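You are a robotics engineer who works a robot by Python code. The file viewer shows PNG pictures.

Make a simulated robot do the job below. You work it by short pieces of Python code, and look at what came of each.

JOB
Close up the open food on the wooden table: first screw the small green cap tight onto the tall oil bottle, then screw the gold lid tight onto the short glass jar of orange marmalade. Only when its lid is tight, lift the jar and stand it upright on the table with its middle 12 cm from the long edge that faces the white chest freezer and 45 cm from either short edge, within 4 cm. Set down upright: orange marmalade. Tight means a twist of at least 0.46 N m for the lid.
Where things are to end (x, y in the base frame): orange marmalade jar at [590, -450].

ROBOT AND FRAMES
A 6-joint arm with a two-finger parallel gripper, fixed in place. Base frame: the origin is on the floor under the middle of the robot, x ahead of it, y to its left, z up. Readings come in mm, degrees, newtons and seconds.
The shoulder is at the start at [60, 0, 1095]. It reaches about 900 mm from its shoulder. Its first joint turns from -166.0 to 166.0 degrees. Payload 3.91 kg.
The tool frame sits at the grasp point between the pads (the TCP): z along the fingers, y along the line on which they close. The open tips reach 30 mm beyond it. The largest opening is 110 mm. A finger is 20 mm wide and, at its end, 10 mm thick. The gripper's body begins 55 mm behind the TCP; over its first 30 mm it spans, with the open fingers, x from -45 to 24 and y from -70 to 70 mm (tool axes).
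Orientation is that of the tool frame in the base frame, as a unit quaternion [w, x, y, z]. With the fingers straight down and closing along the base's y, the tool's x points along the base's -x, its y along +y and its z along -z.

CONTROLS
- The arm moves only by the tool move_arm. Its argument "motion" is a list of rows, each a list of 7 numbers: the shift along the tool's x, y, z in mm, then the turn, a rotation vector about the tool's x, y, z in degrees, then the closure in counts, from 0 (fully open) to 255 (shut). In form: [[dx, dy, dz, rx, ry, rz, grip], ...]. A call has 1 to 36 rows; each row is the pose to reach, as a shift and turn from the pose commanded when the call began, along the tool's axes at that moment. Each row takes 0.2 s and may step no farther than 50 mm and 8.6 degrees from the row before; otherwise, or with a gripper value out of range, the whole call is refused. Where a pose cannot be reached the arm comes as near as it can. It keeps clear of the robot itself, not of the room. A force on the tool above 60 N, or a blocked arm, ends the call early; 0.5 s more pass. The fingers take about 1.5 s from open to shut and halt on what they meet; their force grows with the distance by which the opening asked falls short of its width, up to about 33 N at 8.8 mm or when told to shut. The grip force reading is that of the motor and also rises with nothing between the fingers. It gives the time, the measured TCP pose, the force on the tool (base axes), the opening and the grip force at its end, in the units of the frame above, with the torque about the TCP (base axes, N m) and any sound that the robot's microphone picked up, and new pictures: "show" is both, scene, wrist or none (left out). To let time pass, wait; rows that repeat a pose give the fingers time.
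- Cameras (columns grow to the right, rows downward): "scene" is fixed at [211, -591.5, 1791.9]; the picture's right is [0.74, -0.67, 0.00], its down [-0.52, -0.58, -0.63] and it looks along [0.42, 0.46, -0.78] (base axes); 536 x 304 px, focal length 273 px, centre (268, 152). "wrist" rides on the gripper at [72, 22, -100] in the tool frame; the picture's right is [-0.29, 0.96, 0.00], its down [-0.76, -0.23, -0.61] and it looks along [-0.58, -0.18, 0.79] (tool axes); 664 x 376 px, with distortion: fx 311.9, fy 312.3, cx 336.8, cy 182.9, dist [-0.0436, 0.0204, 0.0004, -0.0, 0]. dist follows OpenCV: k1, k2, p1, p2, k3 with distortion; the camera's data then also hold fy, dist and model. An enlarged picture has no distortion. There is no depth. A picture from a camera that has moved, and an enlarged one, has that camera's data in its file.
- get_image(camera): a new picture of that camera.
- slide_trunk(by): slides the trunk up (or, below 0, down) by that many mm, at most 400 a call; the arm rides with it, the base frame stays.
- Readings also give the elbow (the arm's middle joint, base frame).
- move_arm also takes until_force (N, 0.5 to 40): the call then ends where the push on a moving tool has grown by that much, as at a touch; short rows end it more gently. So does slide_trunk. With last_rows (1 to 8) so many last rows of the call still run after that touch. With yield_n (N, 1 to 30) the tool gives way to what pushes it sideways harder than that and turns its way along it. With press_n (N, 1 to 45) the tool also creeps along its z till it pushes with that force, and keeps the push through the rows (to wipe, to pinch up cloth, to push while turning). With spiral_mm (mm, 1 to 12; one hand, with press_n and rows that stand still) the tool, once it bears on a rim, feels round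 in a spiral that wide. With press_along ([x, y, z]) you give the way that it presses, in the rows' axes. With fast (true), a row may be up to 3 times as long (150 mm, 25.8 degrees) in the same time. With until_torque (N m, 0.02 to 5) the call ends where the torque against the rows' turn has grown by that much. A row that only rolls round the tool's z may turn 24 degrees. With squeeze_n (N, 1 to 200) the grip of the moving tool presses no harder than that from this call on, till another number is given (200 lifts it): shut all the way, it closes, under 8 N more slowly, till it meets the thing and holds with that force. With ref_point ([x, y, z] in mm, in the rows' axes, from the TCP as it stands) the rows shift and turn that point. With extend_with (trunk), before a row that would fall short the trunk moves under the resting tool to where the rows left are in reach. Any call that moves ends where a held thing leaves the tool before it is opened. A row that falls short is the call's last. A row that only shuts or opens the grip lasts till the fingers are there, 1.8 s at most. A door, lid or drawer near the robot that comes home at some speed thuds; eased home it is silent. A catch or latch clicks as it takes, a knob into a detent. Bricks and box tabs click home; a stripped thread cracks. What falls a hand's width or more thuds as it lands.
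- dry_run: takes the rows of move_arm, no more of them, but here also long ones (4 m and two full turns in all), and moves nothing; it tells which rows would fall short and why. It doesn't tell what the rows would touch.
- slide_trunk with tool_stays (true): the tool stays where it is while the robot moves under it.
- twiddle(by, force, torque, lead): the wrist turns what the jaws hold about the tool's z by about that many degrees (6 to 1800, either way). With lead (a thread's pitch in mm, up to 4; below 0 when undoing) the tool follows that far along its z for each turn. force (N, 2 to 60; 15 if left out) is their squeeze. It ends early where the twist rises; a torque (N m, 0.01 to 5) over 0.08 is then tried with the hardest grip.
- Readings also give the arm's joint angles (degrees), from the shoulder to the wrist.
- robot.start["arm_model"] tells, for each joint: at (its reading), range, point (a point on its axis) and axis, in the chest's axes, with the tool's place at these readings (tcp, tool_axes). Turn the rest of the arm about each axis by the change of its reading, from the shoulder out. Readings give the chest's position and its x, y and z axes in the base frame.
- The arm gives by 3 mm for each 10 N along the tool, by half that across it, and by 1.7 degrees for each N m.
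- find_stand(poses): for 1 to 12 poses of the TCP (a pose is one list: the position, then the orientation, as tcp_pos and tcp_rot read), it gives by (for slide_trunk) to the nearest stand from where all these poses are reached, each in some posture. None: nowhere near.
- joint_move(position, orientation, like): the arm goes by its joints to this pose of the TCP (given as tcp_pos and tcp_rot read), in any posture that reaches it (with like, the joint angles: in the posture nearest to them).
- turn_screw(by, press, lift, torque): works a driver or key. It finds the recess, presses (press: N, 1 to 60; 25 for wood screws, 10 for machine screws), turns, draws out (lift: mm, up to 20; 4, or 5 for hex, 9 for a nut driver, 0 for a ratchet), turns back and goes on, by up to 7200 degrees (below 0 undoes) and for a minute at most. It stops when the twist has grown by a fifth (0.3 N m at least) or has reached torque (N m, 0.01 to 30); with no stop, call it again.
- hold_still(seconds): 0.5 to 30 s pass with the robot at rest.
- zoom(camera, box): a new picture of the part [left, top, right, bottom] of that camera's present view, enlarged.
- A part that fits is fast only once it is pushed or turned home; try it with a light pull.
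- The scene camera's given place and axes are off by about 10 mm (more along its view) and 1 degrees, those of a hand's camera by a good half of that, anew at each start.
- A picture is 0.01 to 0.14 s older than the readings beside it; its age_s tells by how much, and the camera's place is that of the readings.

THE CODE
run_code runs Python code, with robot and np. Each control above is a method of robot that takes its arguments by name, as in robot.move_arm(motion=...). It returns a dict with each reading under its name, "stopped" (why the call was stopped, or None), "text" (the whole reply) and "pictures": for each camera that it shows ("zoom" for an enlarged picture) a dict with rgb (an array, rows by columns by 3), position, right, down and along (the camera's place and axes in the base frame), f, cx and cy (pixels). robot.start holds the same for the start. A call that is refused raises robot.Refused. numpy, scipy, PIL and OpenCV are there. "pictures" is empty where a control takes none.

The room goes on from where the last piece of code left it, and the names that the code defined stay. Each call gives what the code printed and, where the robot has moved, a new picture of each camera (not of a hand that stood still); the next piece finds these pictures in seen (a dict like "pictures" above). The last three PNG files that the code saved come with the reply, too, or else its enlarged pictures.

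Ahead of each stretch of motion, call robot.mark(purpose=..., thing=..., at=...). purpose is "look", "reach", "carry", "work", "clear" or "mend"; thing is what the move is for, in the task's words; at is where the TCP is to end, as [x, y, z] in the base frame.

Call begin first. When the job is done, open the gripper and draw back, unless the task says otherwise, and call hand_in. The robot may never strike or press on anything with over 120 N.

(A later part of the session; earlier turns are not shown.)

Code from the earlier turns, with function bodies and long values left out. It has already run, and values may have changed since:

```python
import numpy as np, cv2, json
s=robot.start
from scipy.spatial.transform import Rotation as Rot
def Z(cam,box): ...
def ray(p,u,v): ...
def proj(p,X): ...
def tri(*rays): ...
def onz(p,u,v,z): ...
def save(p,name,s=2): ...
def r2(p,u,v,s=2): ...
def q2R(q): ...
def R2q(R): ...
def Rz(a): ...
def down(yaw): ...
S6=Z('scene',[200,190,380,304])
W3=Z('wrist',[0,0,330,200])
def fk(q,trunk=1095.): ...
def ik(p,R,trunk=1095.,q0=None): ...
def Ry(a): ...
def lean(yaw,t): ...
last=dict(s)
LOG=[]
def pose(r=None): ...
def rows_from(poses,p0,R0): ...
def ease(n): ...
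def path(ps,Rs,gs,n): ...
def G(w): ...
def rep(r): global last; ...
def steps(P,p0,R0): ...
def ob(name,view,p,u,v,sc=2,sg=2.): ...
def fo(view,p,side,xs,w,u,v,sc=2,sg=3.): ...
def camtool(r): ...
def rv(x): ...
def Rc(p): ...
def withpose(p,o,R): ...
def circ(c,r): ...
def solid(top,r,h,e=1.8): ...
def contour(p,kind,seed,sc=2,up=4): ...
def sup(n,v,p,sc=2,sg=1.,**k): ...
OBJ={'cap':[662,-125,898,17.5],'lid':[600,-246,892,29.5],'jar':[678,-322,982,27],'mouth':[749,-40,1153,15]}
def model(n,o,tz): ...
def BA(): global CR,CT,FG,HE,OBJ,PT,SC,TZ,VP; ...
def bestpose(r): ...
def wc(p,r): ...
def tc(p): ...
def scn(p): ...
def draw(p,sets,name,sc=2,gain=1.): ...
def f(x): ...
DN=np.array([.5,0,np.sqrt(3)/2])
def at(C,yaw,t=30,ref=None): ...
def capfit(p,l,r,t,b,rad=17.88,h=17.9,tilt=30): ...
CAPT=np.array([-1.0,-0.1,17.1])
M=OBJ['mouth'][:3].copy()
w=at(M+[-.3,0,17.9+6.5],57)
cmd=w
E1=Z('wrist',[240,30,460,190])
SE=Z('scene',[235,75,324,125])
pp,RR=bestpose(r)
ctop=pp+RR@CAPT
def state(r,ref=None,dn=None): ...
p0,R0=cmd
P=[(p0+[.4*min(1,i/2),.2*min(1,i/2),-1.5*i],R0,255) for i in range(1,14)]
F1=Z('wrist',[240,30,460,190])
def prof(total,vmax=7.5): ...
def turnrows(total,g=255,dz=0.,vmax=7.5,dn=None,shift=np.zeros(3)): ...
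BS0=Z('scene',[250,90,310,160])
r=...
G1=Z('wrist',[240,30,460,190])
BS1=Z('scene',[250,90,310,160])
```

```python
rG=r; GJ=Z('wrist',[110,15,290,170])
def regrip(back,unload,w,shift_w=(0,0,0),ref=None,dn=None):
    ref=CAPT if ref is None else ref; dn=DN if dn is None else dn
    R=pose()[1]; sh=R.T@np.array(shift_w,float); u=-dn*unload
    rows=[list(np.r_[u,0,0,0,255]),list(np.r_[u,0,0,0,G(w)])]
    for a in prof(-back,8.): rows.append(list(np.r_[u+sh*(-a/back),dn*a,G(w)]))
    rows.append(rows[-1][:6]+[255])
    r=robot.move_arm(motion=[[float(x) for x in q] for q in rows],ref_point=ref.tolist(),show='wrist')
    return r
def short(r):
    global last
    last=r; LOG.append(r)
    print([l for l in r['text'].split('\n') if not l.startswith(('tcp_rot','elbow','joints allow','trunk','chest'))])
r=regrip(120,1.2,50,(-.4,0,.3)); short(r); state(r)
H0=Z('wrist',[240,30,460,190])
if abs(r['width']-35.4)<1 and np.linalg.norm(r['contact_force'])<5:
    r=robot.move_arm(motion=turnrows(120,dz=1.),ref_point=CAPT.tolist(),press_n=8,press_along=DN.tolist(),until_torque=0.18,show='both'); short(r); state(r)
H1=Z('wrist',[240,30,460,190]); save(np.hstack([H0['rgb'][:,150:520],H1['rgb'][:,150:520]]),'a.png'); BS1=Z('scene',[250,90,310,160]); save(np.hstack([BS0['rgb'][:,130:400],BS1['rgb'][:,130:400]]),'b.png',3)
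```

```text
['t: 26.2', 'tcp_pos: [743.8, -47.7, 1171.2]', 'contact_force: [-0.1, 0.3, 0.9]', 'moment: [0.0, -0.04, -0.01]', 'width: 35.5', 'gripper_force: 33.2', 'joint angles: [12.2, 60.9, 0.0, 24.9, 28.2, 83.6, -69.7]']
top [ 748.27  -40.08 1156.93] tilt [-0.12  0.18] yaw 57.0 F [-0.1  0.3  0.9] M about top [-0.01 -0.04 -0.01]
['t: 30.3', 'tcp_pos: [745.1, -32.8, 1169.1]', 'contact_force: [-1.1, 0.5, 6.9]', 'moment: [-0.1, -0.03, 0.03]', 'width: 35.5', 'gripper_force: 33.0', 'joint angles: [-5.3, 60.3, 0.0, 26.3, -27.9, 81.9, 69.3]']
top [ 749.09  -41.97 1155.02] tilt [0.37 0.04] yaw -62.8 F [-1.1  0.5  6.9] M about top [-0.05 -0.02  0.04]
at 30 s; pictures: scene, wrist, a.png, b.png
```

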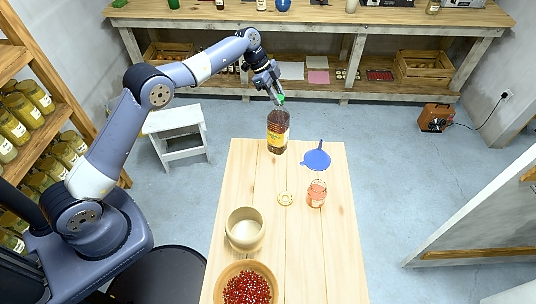

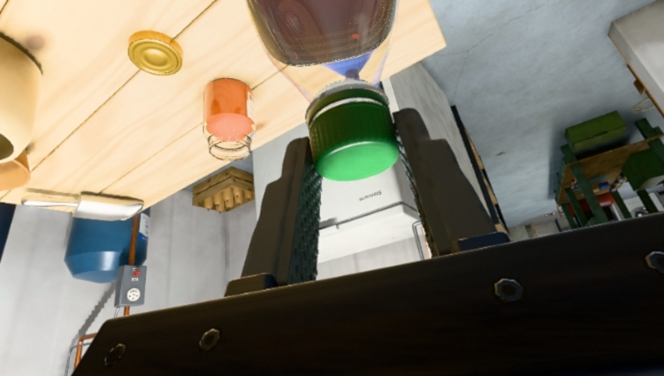

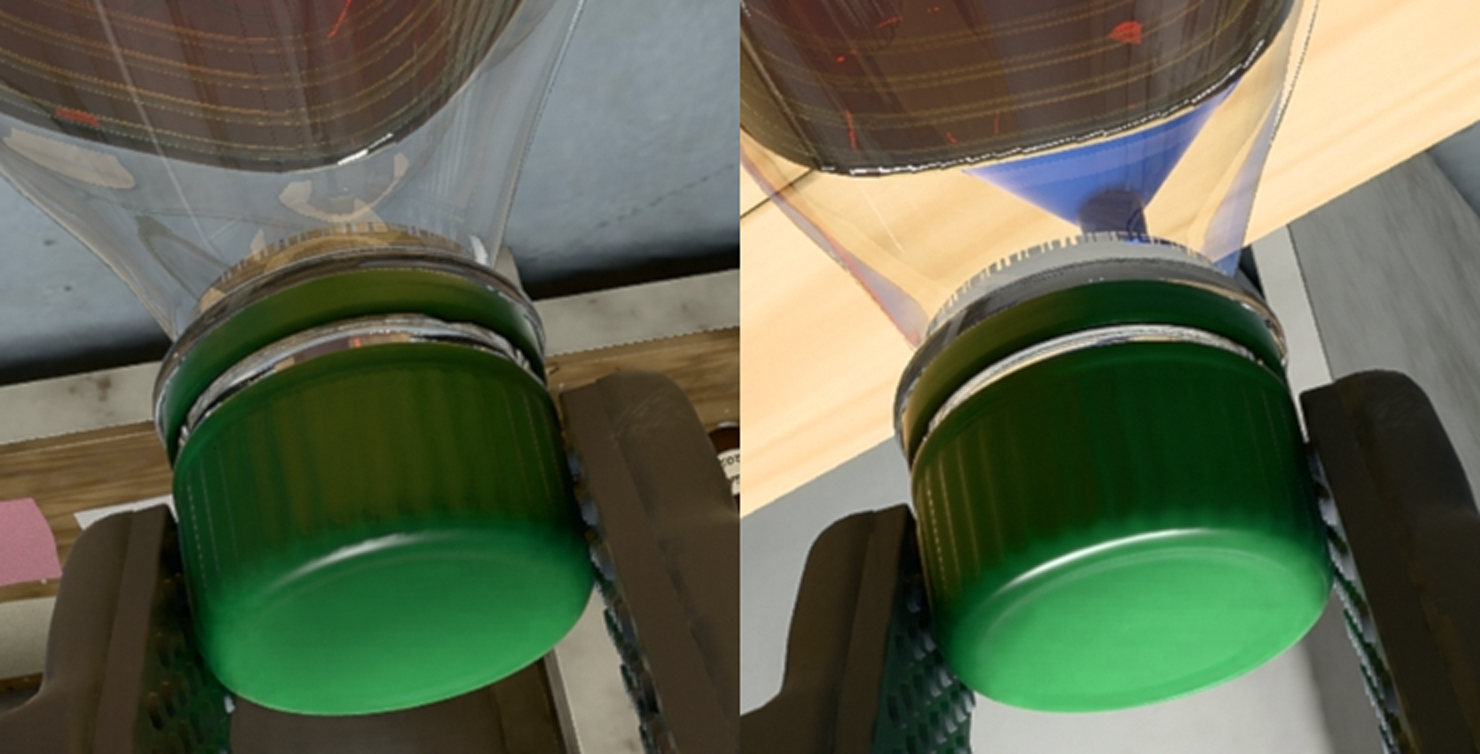

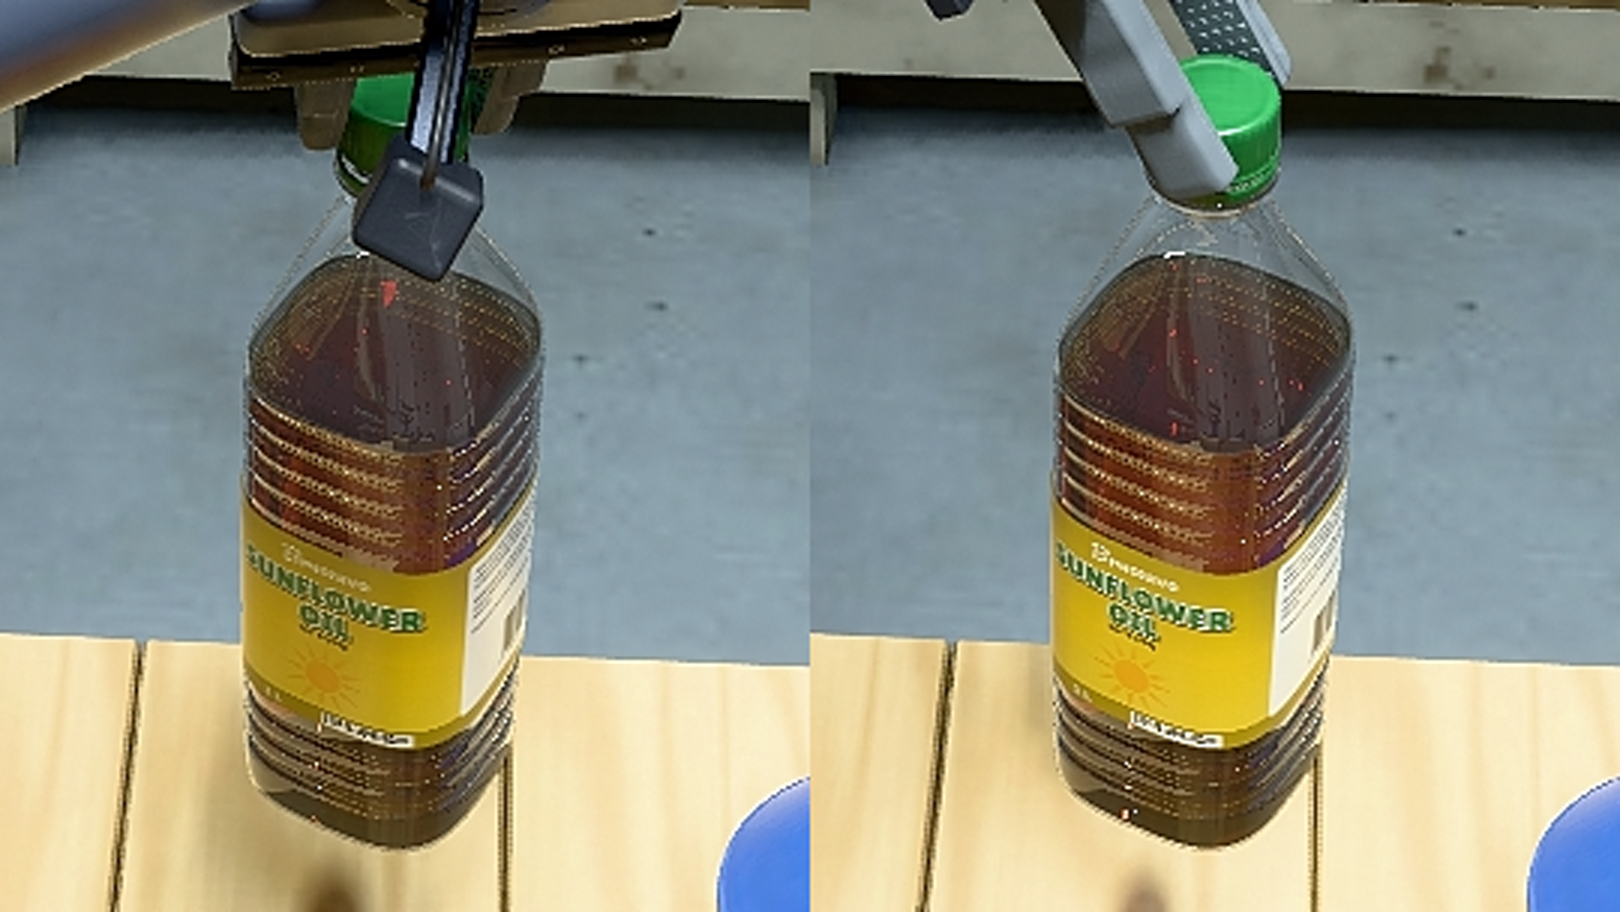

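```python
r=regrip(120,2.0,50,(-.3,0.2,2.6)); short(r); state(r)
H0=Z('wrist',[240,30,460,190])
if abs(r['width']-35.4)<1 and np.linalg.norm(r['contact_force'])<5:
    r=robot.move_arm(motion=turnrows(120,dz=1.),ref_point=CAPT.tolist(),press_n=8,press_along=DN.tolist(),until_torque=0.16,show='both'); short(r); state(r)
H1=Z('wrist',[240,30,460,190]); save(np.hstack([H0['rgb'][:,150:520],H1['rgb'][:,150:520]]),'a.png'); BS1=Z('scene',[250,90,310,160]); save(np.hstack([BS0['rgb'][:,130:400],BS1['rgb'][:,130:400]]),'b.png',3)
```

```text
['t: 35.9', 'tcp_pos: [741.8, -48.3, 1169.6]', 'contact_force: [1.2, -0.3, 2.7]', 'moment: [-0.04, -0.1, -0.05]', 'width: 35.3', 'gripper_force: 33.2', 'joint angles: [12.2, 60.3, 0.0, 26.1, 28.3, 82.9, -70.1]']
top [ 747.06  -40.63 1154.71] tilt [-0.02  0.17] yaw 57.0 F [ 1.2 -0.3  2.7] M about top [-0.06 -0.07 -0.04]
['t: 38.1', 'tcp_pos: [739.5, -42.3, 1169.0]', 'contact_force: [-0.4, 1.5, 1.3]', 'moment: [0.1, -0.01, -0.02]', 'width: 35.3', 'gripper_force: 33.2', 'joint angles: [8.6, 50.0, 0.0, 45.1, 19.3, 60.7, -39.6]', 'stopped in row 7: the torque grew by the amount asked; the commanded pose is now the measured one']
top [ 747.6   -38.46 1154.86] tilt [-0.04  0.66] yaw 25.2 F [-0.4  1.5  1.3] M about top [ 0.07 -0.   -0.03]
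at 38 s; pictures: scene, wrist, a.png, b.png
```

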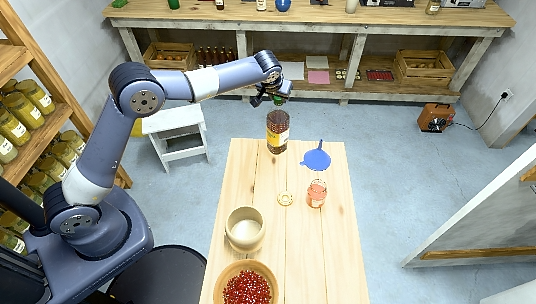

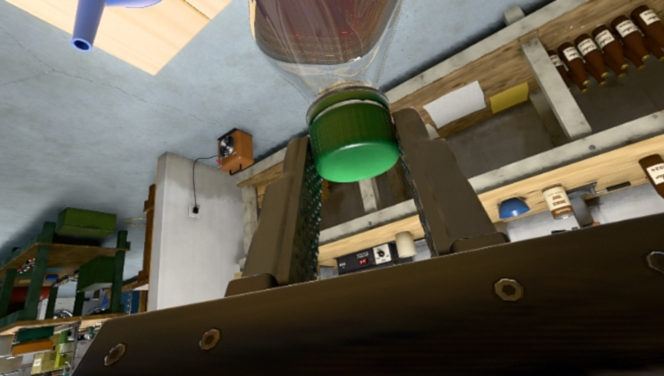

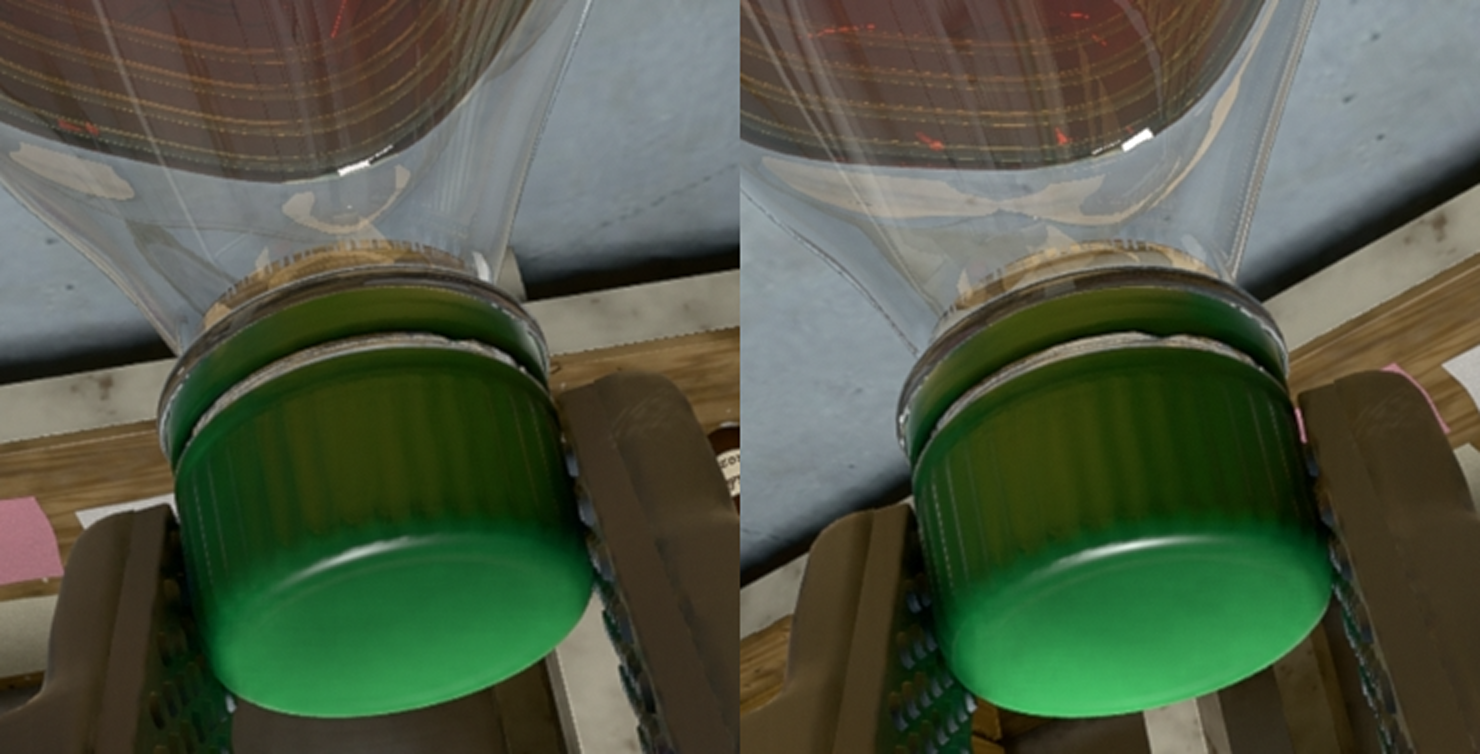

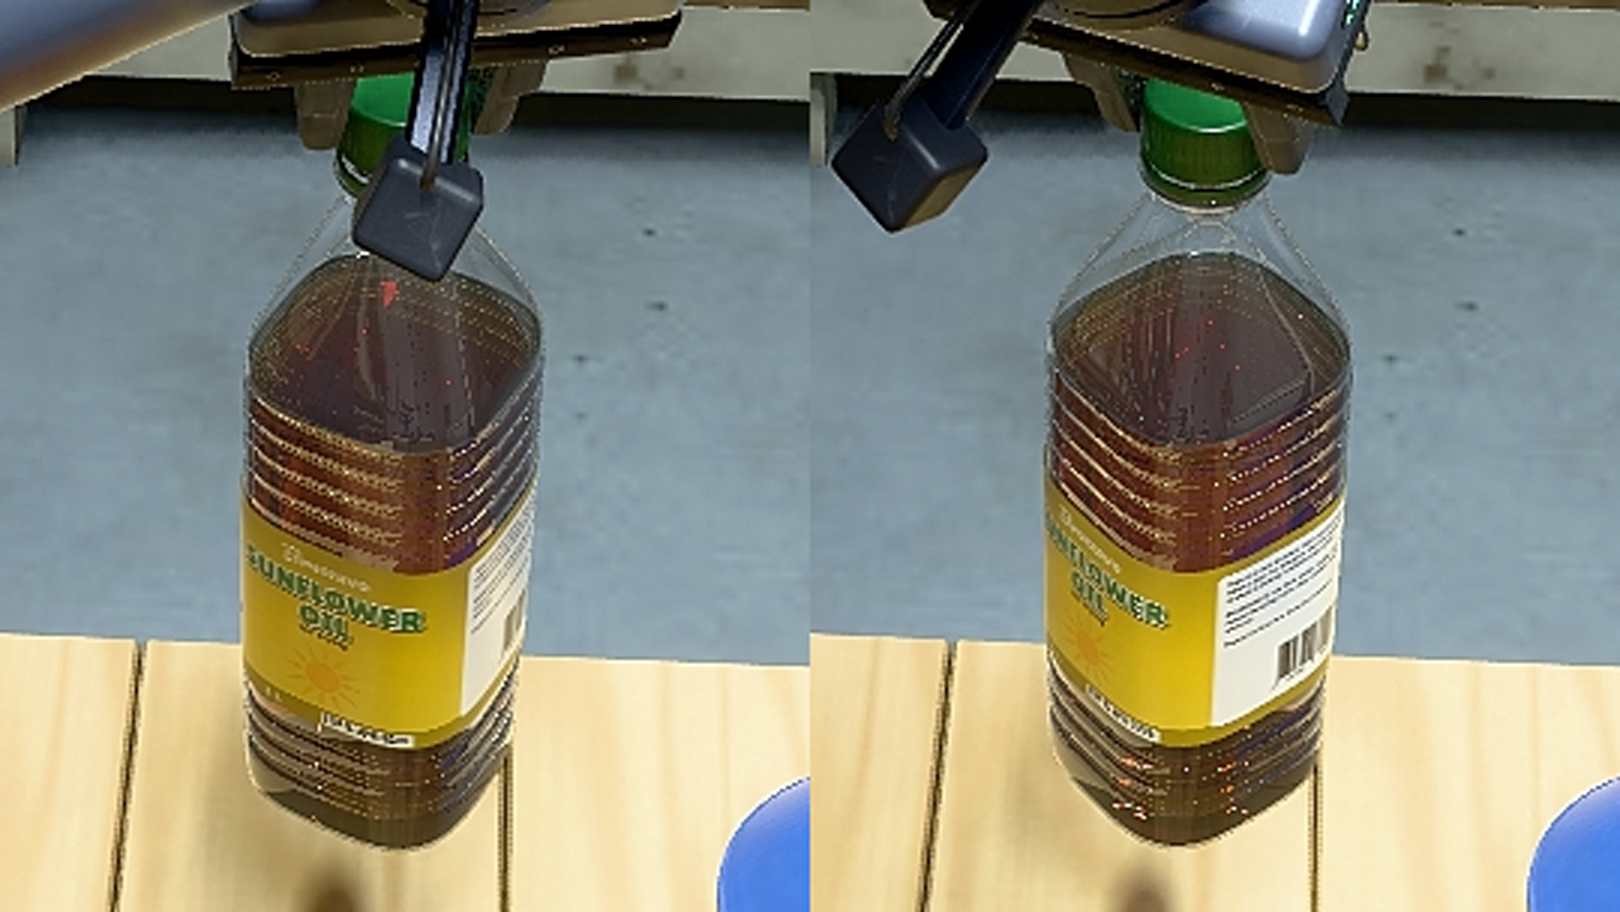

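```python
r=robot.move_arm(motion=[[0,0,0,0,0,0,255]]*5,press_n=28,press_along=DN.tolist(),show='both'); short(r); state(r)
H0=H1; H1=Z('wrist',[240,30,460,190]); save(np.hstack([H0['rgb'][:,150:520],H1['rgb'][:,150:520]]),'a.png'); BS2=Z('scene',[250,90,310,160]); save(np.hstack([BS1['rgb'][:,130:400],BS2['rgb'][:,130:400]]),'b.png',3)
```

```text
['t: 39.4', 'tcp_pos: [739.0, -42.0, 1168.7]', 'contact_force: [0.7, 2.4, 28.0]', 'mean force: [0.05, 2.0, 18.63]', 'moment: [0.25, 0.01, -0.02]', 'width: 35.3', 'gripper_force: 33.1', 'joint angles: [8.7, 49.9, 0.0, 46.0, 19.9, 59.1, -40.2]']
top [ 748.01  -38.06 1154.44] tilt [0.94 0.78] yaw 25.2 F [ 0.7  2.4 28. ] M about top [ 0.1   0.27 -0.04]
at 39 s; pictures: scene, wrist, a.png, b.png
```

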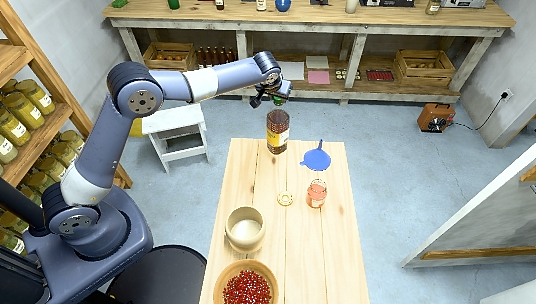

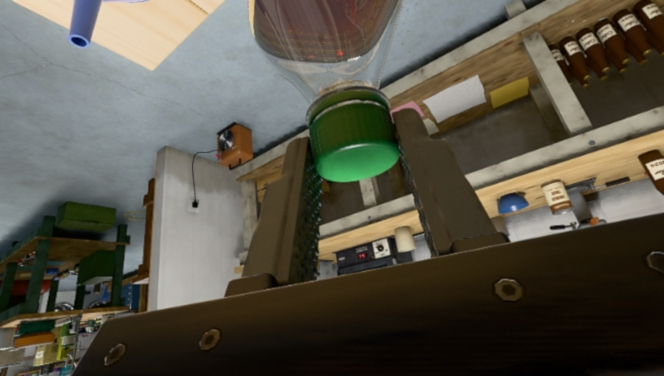

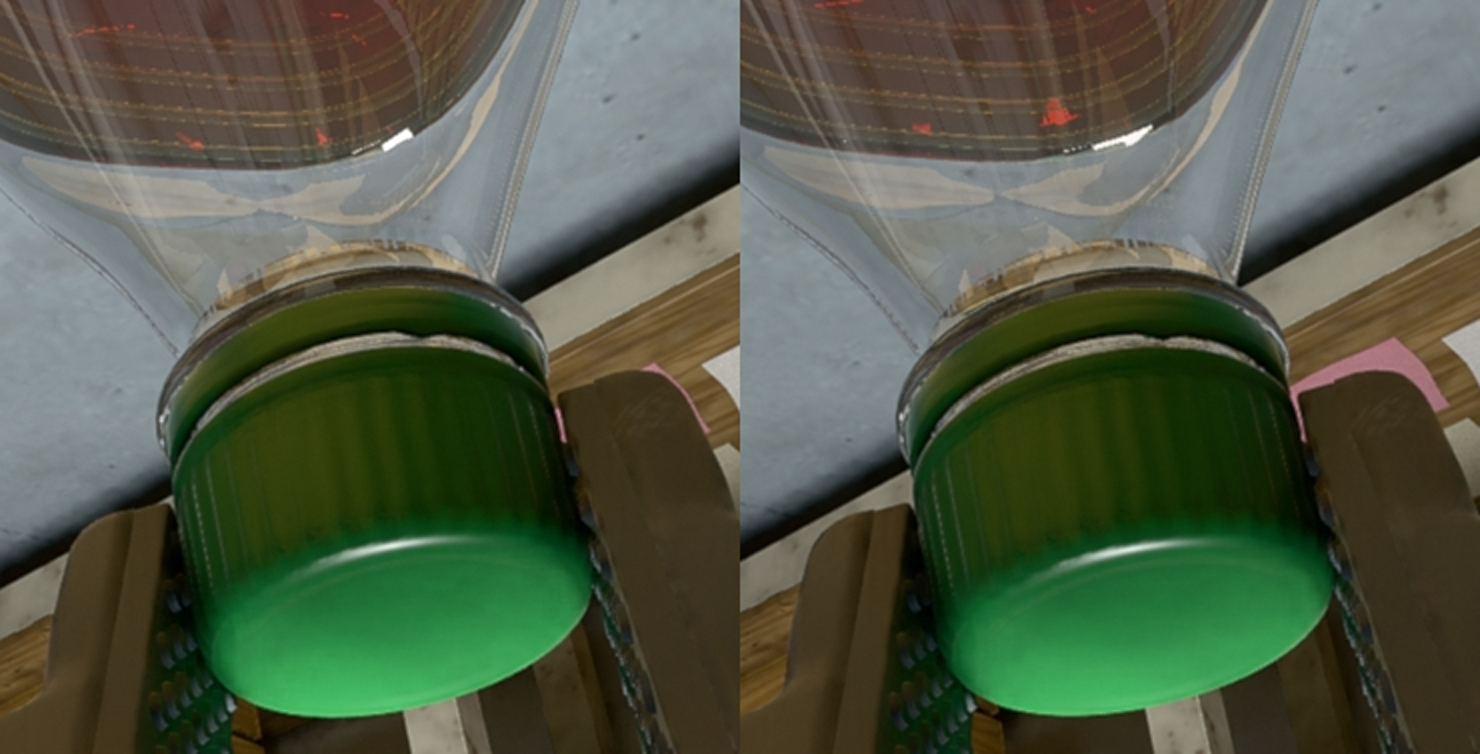

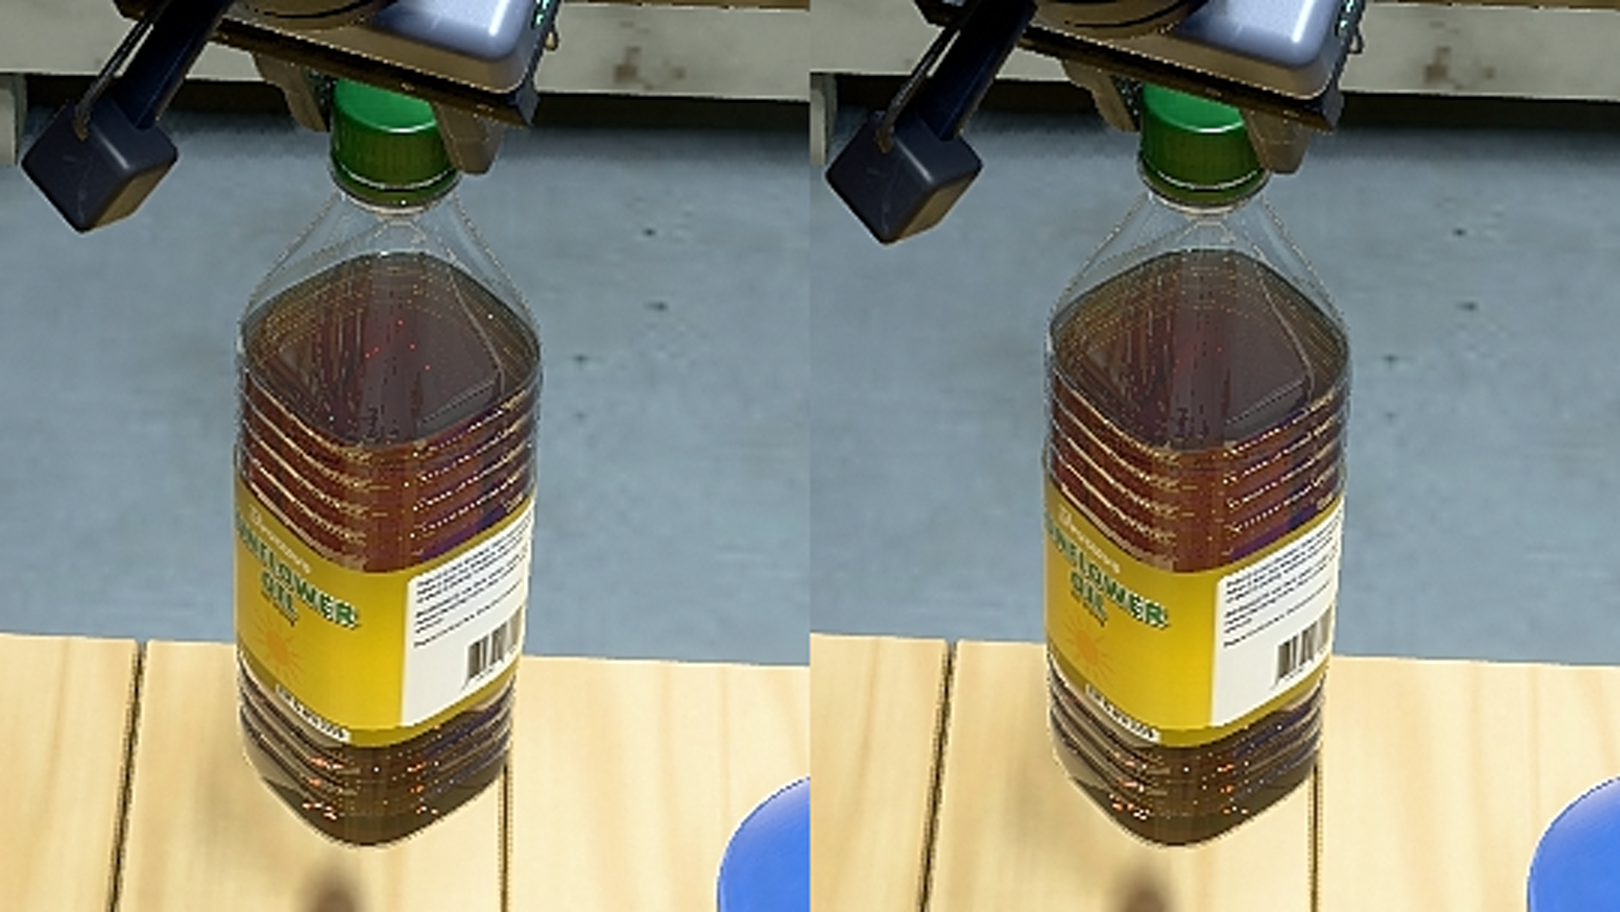

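```python
def tighten(a,F,v=2.,shift=np.zeros(3),**k):
    r=robot.move_arm(motion=turnrows(a,vmax=v,shift=pose()[1].T@np.array(shift,float)),ref_point=CAPT.tolist(),press_n=F,press_along=DN.tolist(),show='both',**k); short(r); state(r); return r
r=tighten(10,34)
H0=H1; H1=Z('wrist',[240,30,460,190]); save(np.hstack([H0['rgb'][:,150:520],H1['rgb'][:,150:520]]),'a.png'); BS1=BS2; BS2=Z('scene',[250,90,310,160]); save(np.hstack([BS1['rgb'][:,130:400],BS2['rgb'][:,130:400]]),'b.png',3)
```

```text
['t: 41.0', 'tcp_pos: [738.3, -42.1, 1168.1]', 'contact_force: [2.1, -0.8, 33.8]', 'moment: [0.15, -0.36, 0.52]', 'width: 35.3', 'gripper_force: 33.1', 'joint angles: [7.1, 47.9, 0.0, 49.8, 14.9, 53.3, -28.6]']
top [ 748.    -39.26 1154.26] tilt [1.93 0.62] yaw 15.7 F [ 2.1 -0.8 33.8] M about top [ 0.07 -0.01  0.53]
at 41 s; pictures: scene, wrist, a.png, b.png
```

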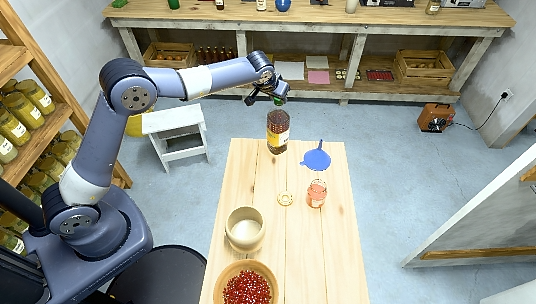

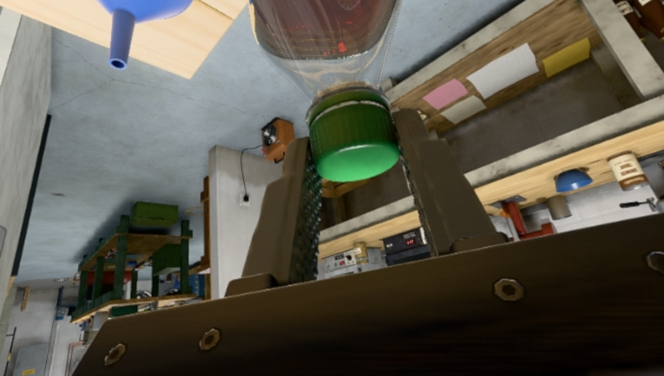

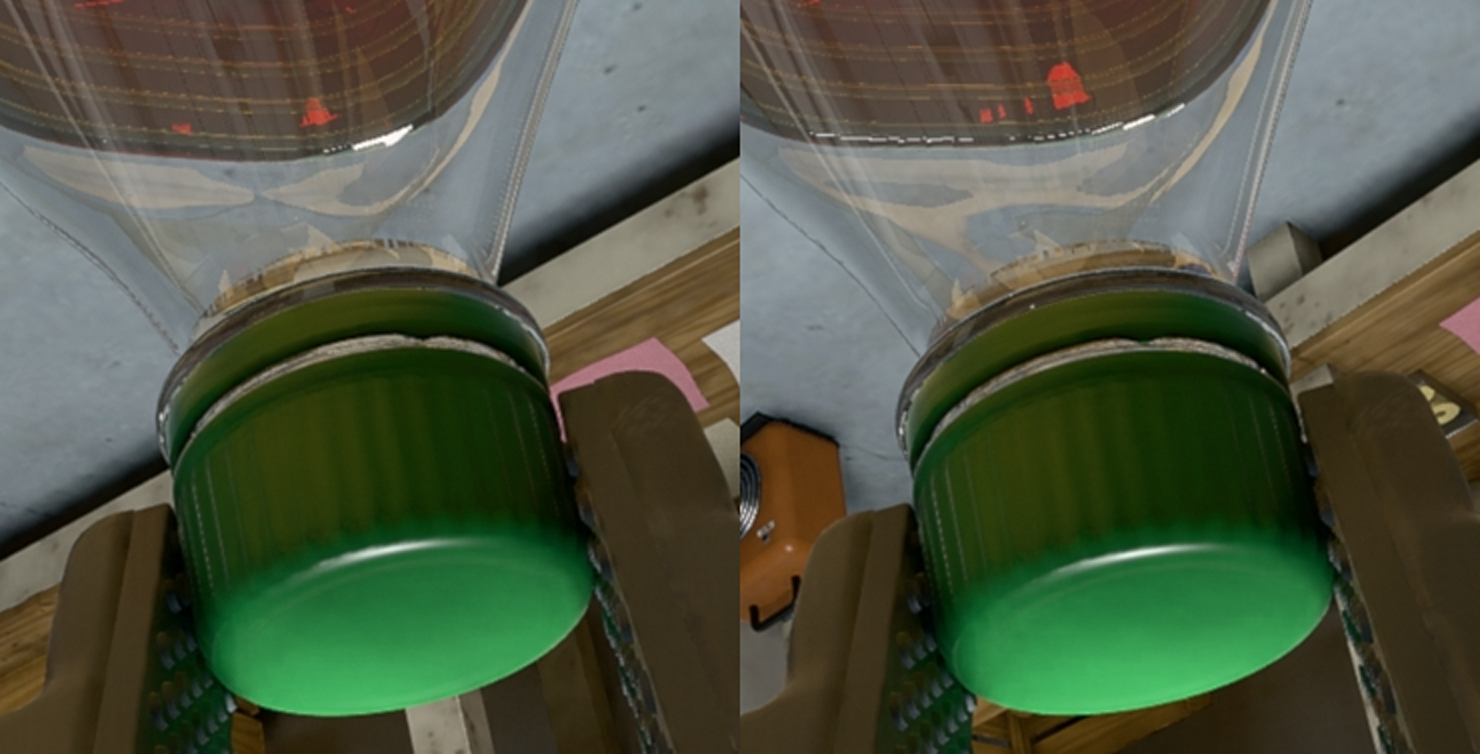

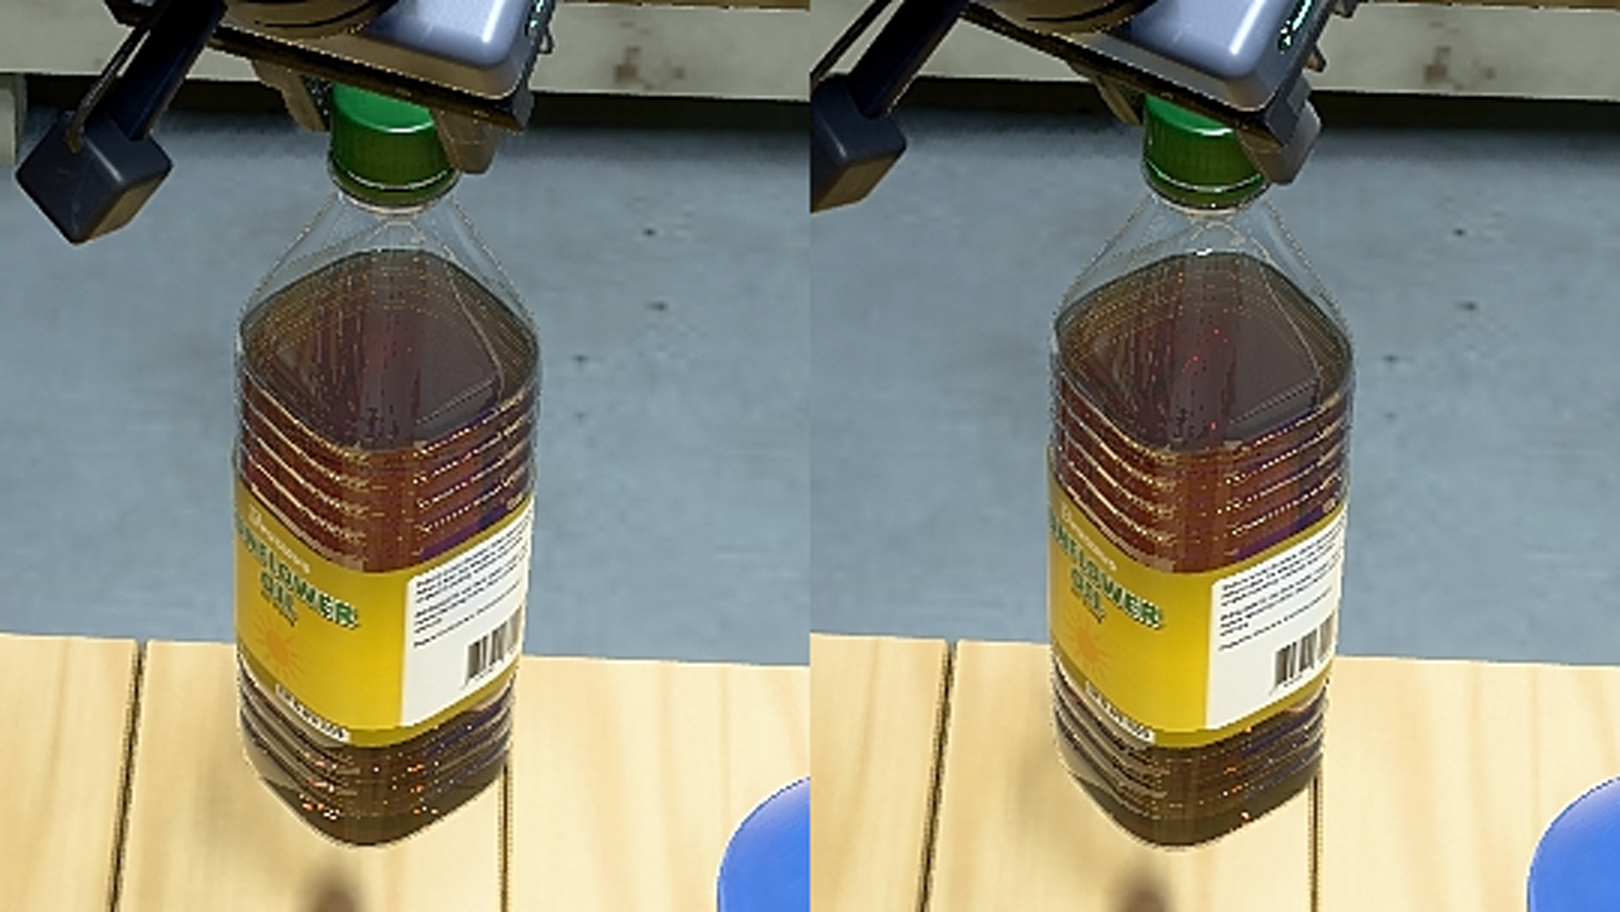

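```python
def bp(p,u,v,z): return onz(scn(p),(u+.5)/3-.5+130,(v+.5)/3-.5,z)
zs=PT['sun'][2]
a0=bp(BS0,320,679,zs); a1=bp(BS2,1085-810,647,zs); c0=M[:2]; c1=np.array([748.3,-39.6])
print(PT['sun'],a0,a1,[ (np.degrees(np.arctan2(*(a[:2]-c)[::-1])),np.linalg.norm(a[:2]-c)) for a,c in((a0,c0),(a1,c1))])
for z in (1030,1035,1040):
    b0=bp(BS0,471,568,z); b1=bp(BS2,1214-810,573,z)
    print(z,[ (np.degrees(np.arctan2(*(a[:2]-c)[::-1])),np.linalg.norm(a[:2]-c)) for a,c in((b0,c0),(b1,c1))], np.degrees(np.arctan2(*(b0-a0)[1::-1])-np.arctan2(*(b1-a1)[1::-1])))
```

```text
[709.91 -52.64 958.26] [708.6  -53.26 958.26] [707.11 -34.12 958.26] [(np.float64(-162.15169855774167), np.float64(41.812739858001294)), (np.float64(172.4163017321072), np.float64(41.55189066362826))]
1030 [(np.float64(-111.1399515998631), np.float64(61.049985900731)), (np.float64(-129.11095538670725), np.float64(59.75409036199865))] 18.094144960864213
1035 [(np.float64(-112.91763210303284), np.float64(65.38986299458726)), (np.float64(-129.52850292665136), np.float64(64.47255274697667))] 16.664734468401175
1040 [(np.float64(-114.4727450119445), np.float64(69.78482513940577)), (np.float64(-129.88908516412658), np.float64(69.19397211064647))] 15.237190798418167
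at 41 s; pictures: none, as the robot has not moved
```

```python
robot.mark(purpose='clear',thing='small green cap',at=[700,-55,1205])
rows=[[float(x) for x in np.r_[0,0,0,-DN*a,255]] for a in (.4,.7,.8,.8,.8)]
r=robot.move_arm(motion=rows,ref_point=CAPT.tolist(),press_n=1,press_along=DN.tolist(),show='wrist'); short(r); state(r)
if abs(r['contact_force'][2])<7:
    r=robot.move_arm(motion=[[0,0,0,0,0,0,G(62)]],show='both'); short(r); state(r)
H0=H1; H1=Z('wrist',[240,30,460,190]); save(np.hstack([H0['rgb'][:,150:520],H1['rgb'][:,150:520]]),'a.png'); BS1=BS2; BS2=Z('scene',[250,90,310,160]); save(np.hstack([BS1['rgb'][:,130:400],BS2['rgb'][:,130:400]]),'b.png',3)
X,e=tri(r2(scn(S6),297,178),r2(wc(W3,s),1003,468)); print('pot top',X,e, onz(scn(S6),188/2,195/2,X[2]-15),onz(scn(S6),410/2,195/2,X[2]-15))
```

```text
['t: 42.2', 'tcp_pos: [738.6, -41.1, 1169.5]', 'contact_force: [0.0, 0.2, 1.3]', 'mean force: [0.26, 0.46, 2.32]', 'moment: [-0.01, -0.27, -0.04]', 'width: 35.3', 'gripper_force: 33.2', 'joint angles: [7.1, 48.2, 0.0, 48.5, 14.1, 55.5, -27.8]']
top [ 748.3   -39.37 1155.  ] tilt [0.47 0.42] yaw 15.7 F [0.  0.2 1.3] M about top [-0.02 -0.26 -0.04]
['t: 43.0', 'tcp_pos: [738.0, -42.0, 1168.5]', 'contact_force: [0.1, 0.9, -0.5]', 'mean force: [-0.02, -0.06, 0.39]', 'moment: [-0.01, -0.01, -0.01]', 'width: 62.1', 'gripper_force: 0.0', 'joint angles: [7.0, 48.6, 0.0, 47.7, 13.7, 56.6, -27.2]']
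top [ 747.14  -39.35 1153.49] tilt [-0.23  0.36] yaw 15.6 F [ 0.1  0.9 -0.5] M about top [-0.02 -0.01 -0.02]
pot top [ 402.24 -260.48  976.7 ] [2.2, 2.2] [ 353.14 -219.58  961.7 ] [ 451.42 -307.02  961.7 ]
at 43 s; pictures: scene, wrist, a.png, b.png
```

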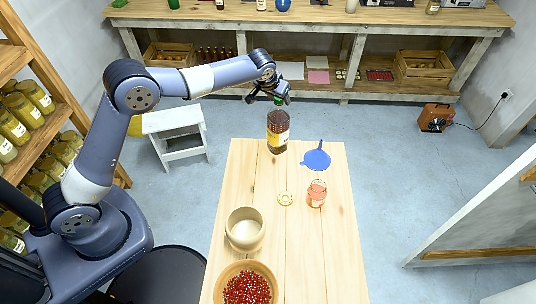

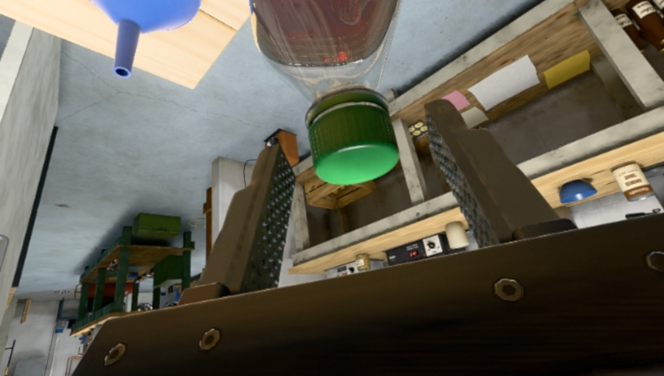

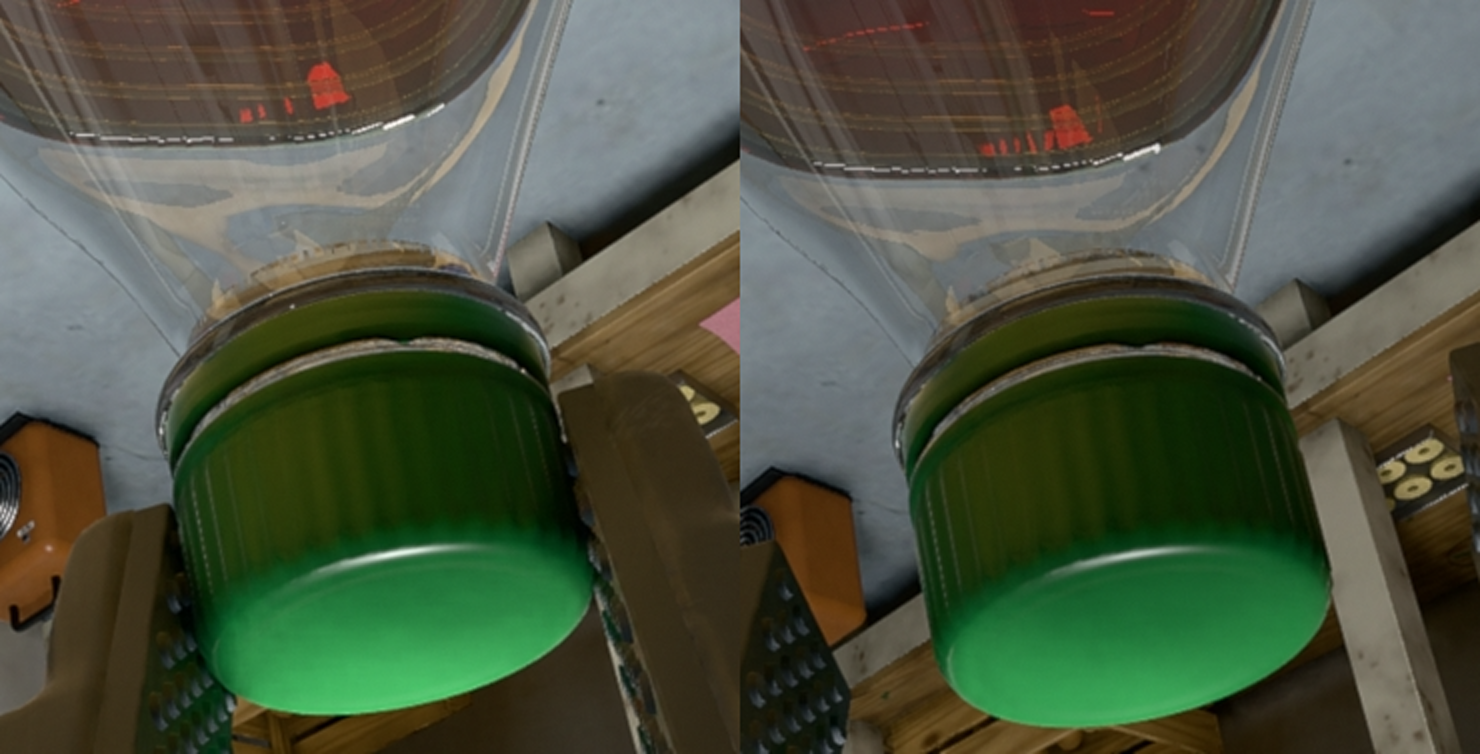

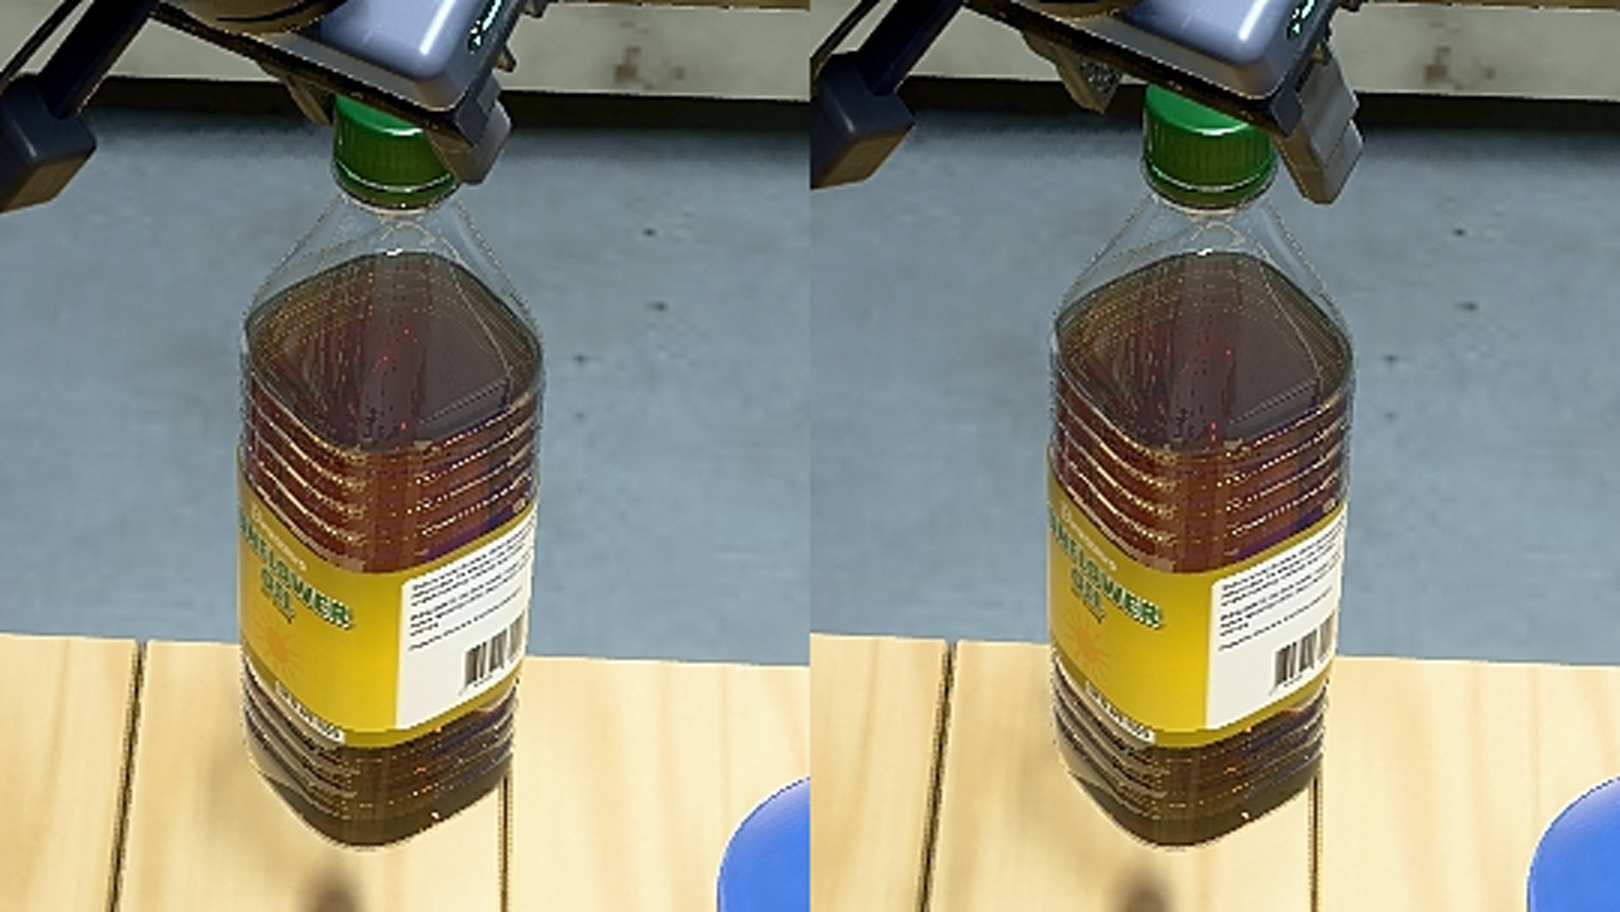

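```python
for z in (1005,1010,1015):
    b0=bp(BS0,471,568,z); b1=bp(BS2,1214-810,573,z)
    print(z,[ (round(np.degrees(np.arctan2(*(a[:2]-c)[::-1])),1),round(np.linalg.norm(a[:2]-c),1)) for a,c in((b0,c0),(b1,c1))])
p0,R0=bestpose(last)
YL=-30; RL=lean(YL,20); L=OBJ['lid'][:3]
gl=np.r_[L[:2],TZ+31.6+2.2]-Rz(YL)@[6,0,0]
pre=gl-RL[:,2]*52
P=path([p0,[695,-57,1185],[635,-130,1140],[585,-215,1030],pre],[R0,lean(12,29),lean(-3,26),lean(-22,22),RL],[G(62),G(66),G(74),G(82),G(82)],14); print(steps(P,p0,R0),gl,pre)
rows=rows_from(P,p0,R0); print(robot.dry_run(motion=rows)['text'])
robot.mark(purpose='reach',thing='gold lid',at=gl.tolist())
r=robot.move_arm(motion=rows,show='both'); short(r); rH=r
pp,RR=bestpose(r); print(pp,Rot.from_matrix(RR@RL.T).as_rotvec(degrees=True))
I1=Z('wrist',[220,10,480,190]); o=OBJ['lid']
draw(wc(I1,r),[(circ(o[:3]+[0,0,-.6],o[3]-.5),(255,0,255)),(circ([o[0],o[1],TZ],o[3]),(255,0,0))],'a.png')
```

```text
1005 [(np.float64(-96.7), np.float64(40.8)), (np.float64(-125.4), np.float64(36.2))]
1010 [(np.float64(-100.6), np.float64(44.6)), (np.float64(-126.5), np.float64(40.9))]
1015 [(np.float64(-103.9), np.float64(48.5)), (np.float64(-127.3), np.float64(45.6))]
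(np.float64(41.4), np.float64(5.6)) [ 593.07 -241.48  912.47] [ 577.67 -232.59  961.33]
every row is in reach
['t: 46.4', 'tcp_pos: [578.9, -232.5, 961.6]', 'contact_force: [0.4, 0.4, 0.0]', 'moment: [-0.01, -0.01, -0.03]', 'width: 82.2', 'gripper_force: 0.0', 'joint angles: [23.6, 51.7, 0.0, 79.9, -3.7, 28.3, 9.1]']
[ 578.69 -232.99  961.78] [ 0.2  -0.42  0.25]
at 46 s; pictures: scene, wrist, a.png
```

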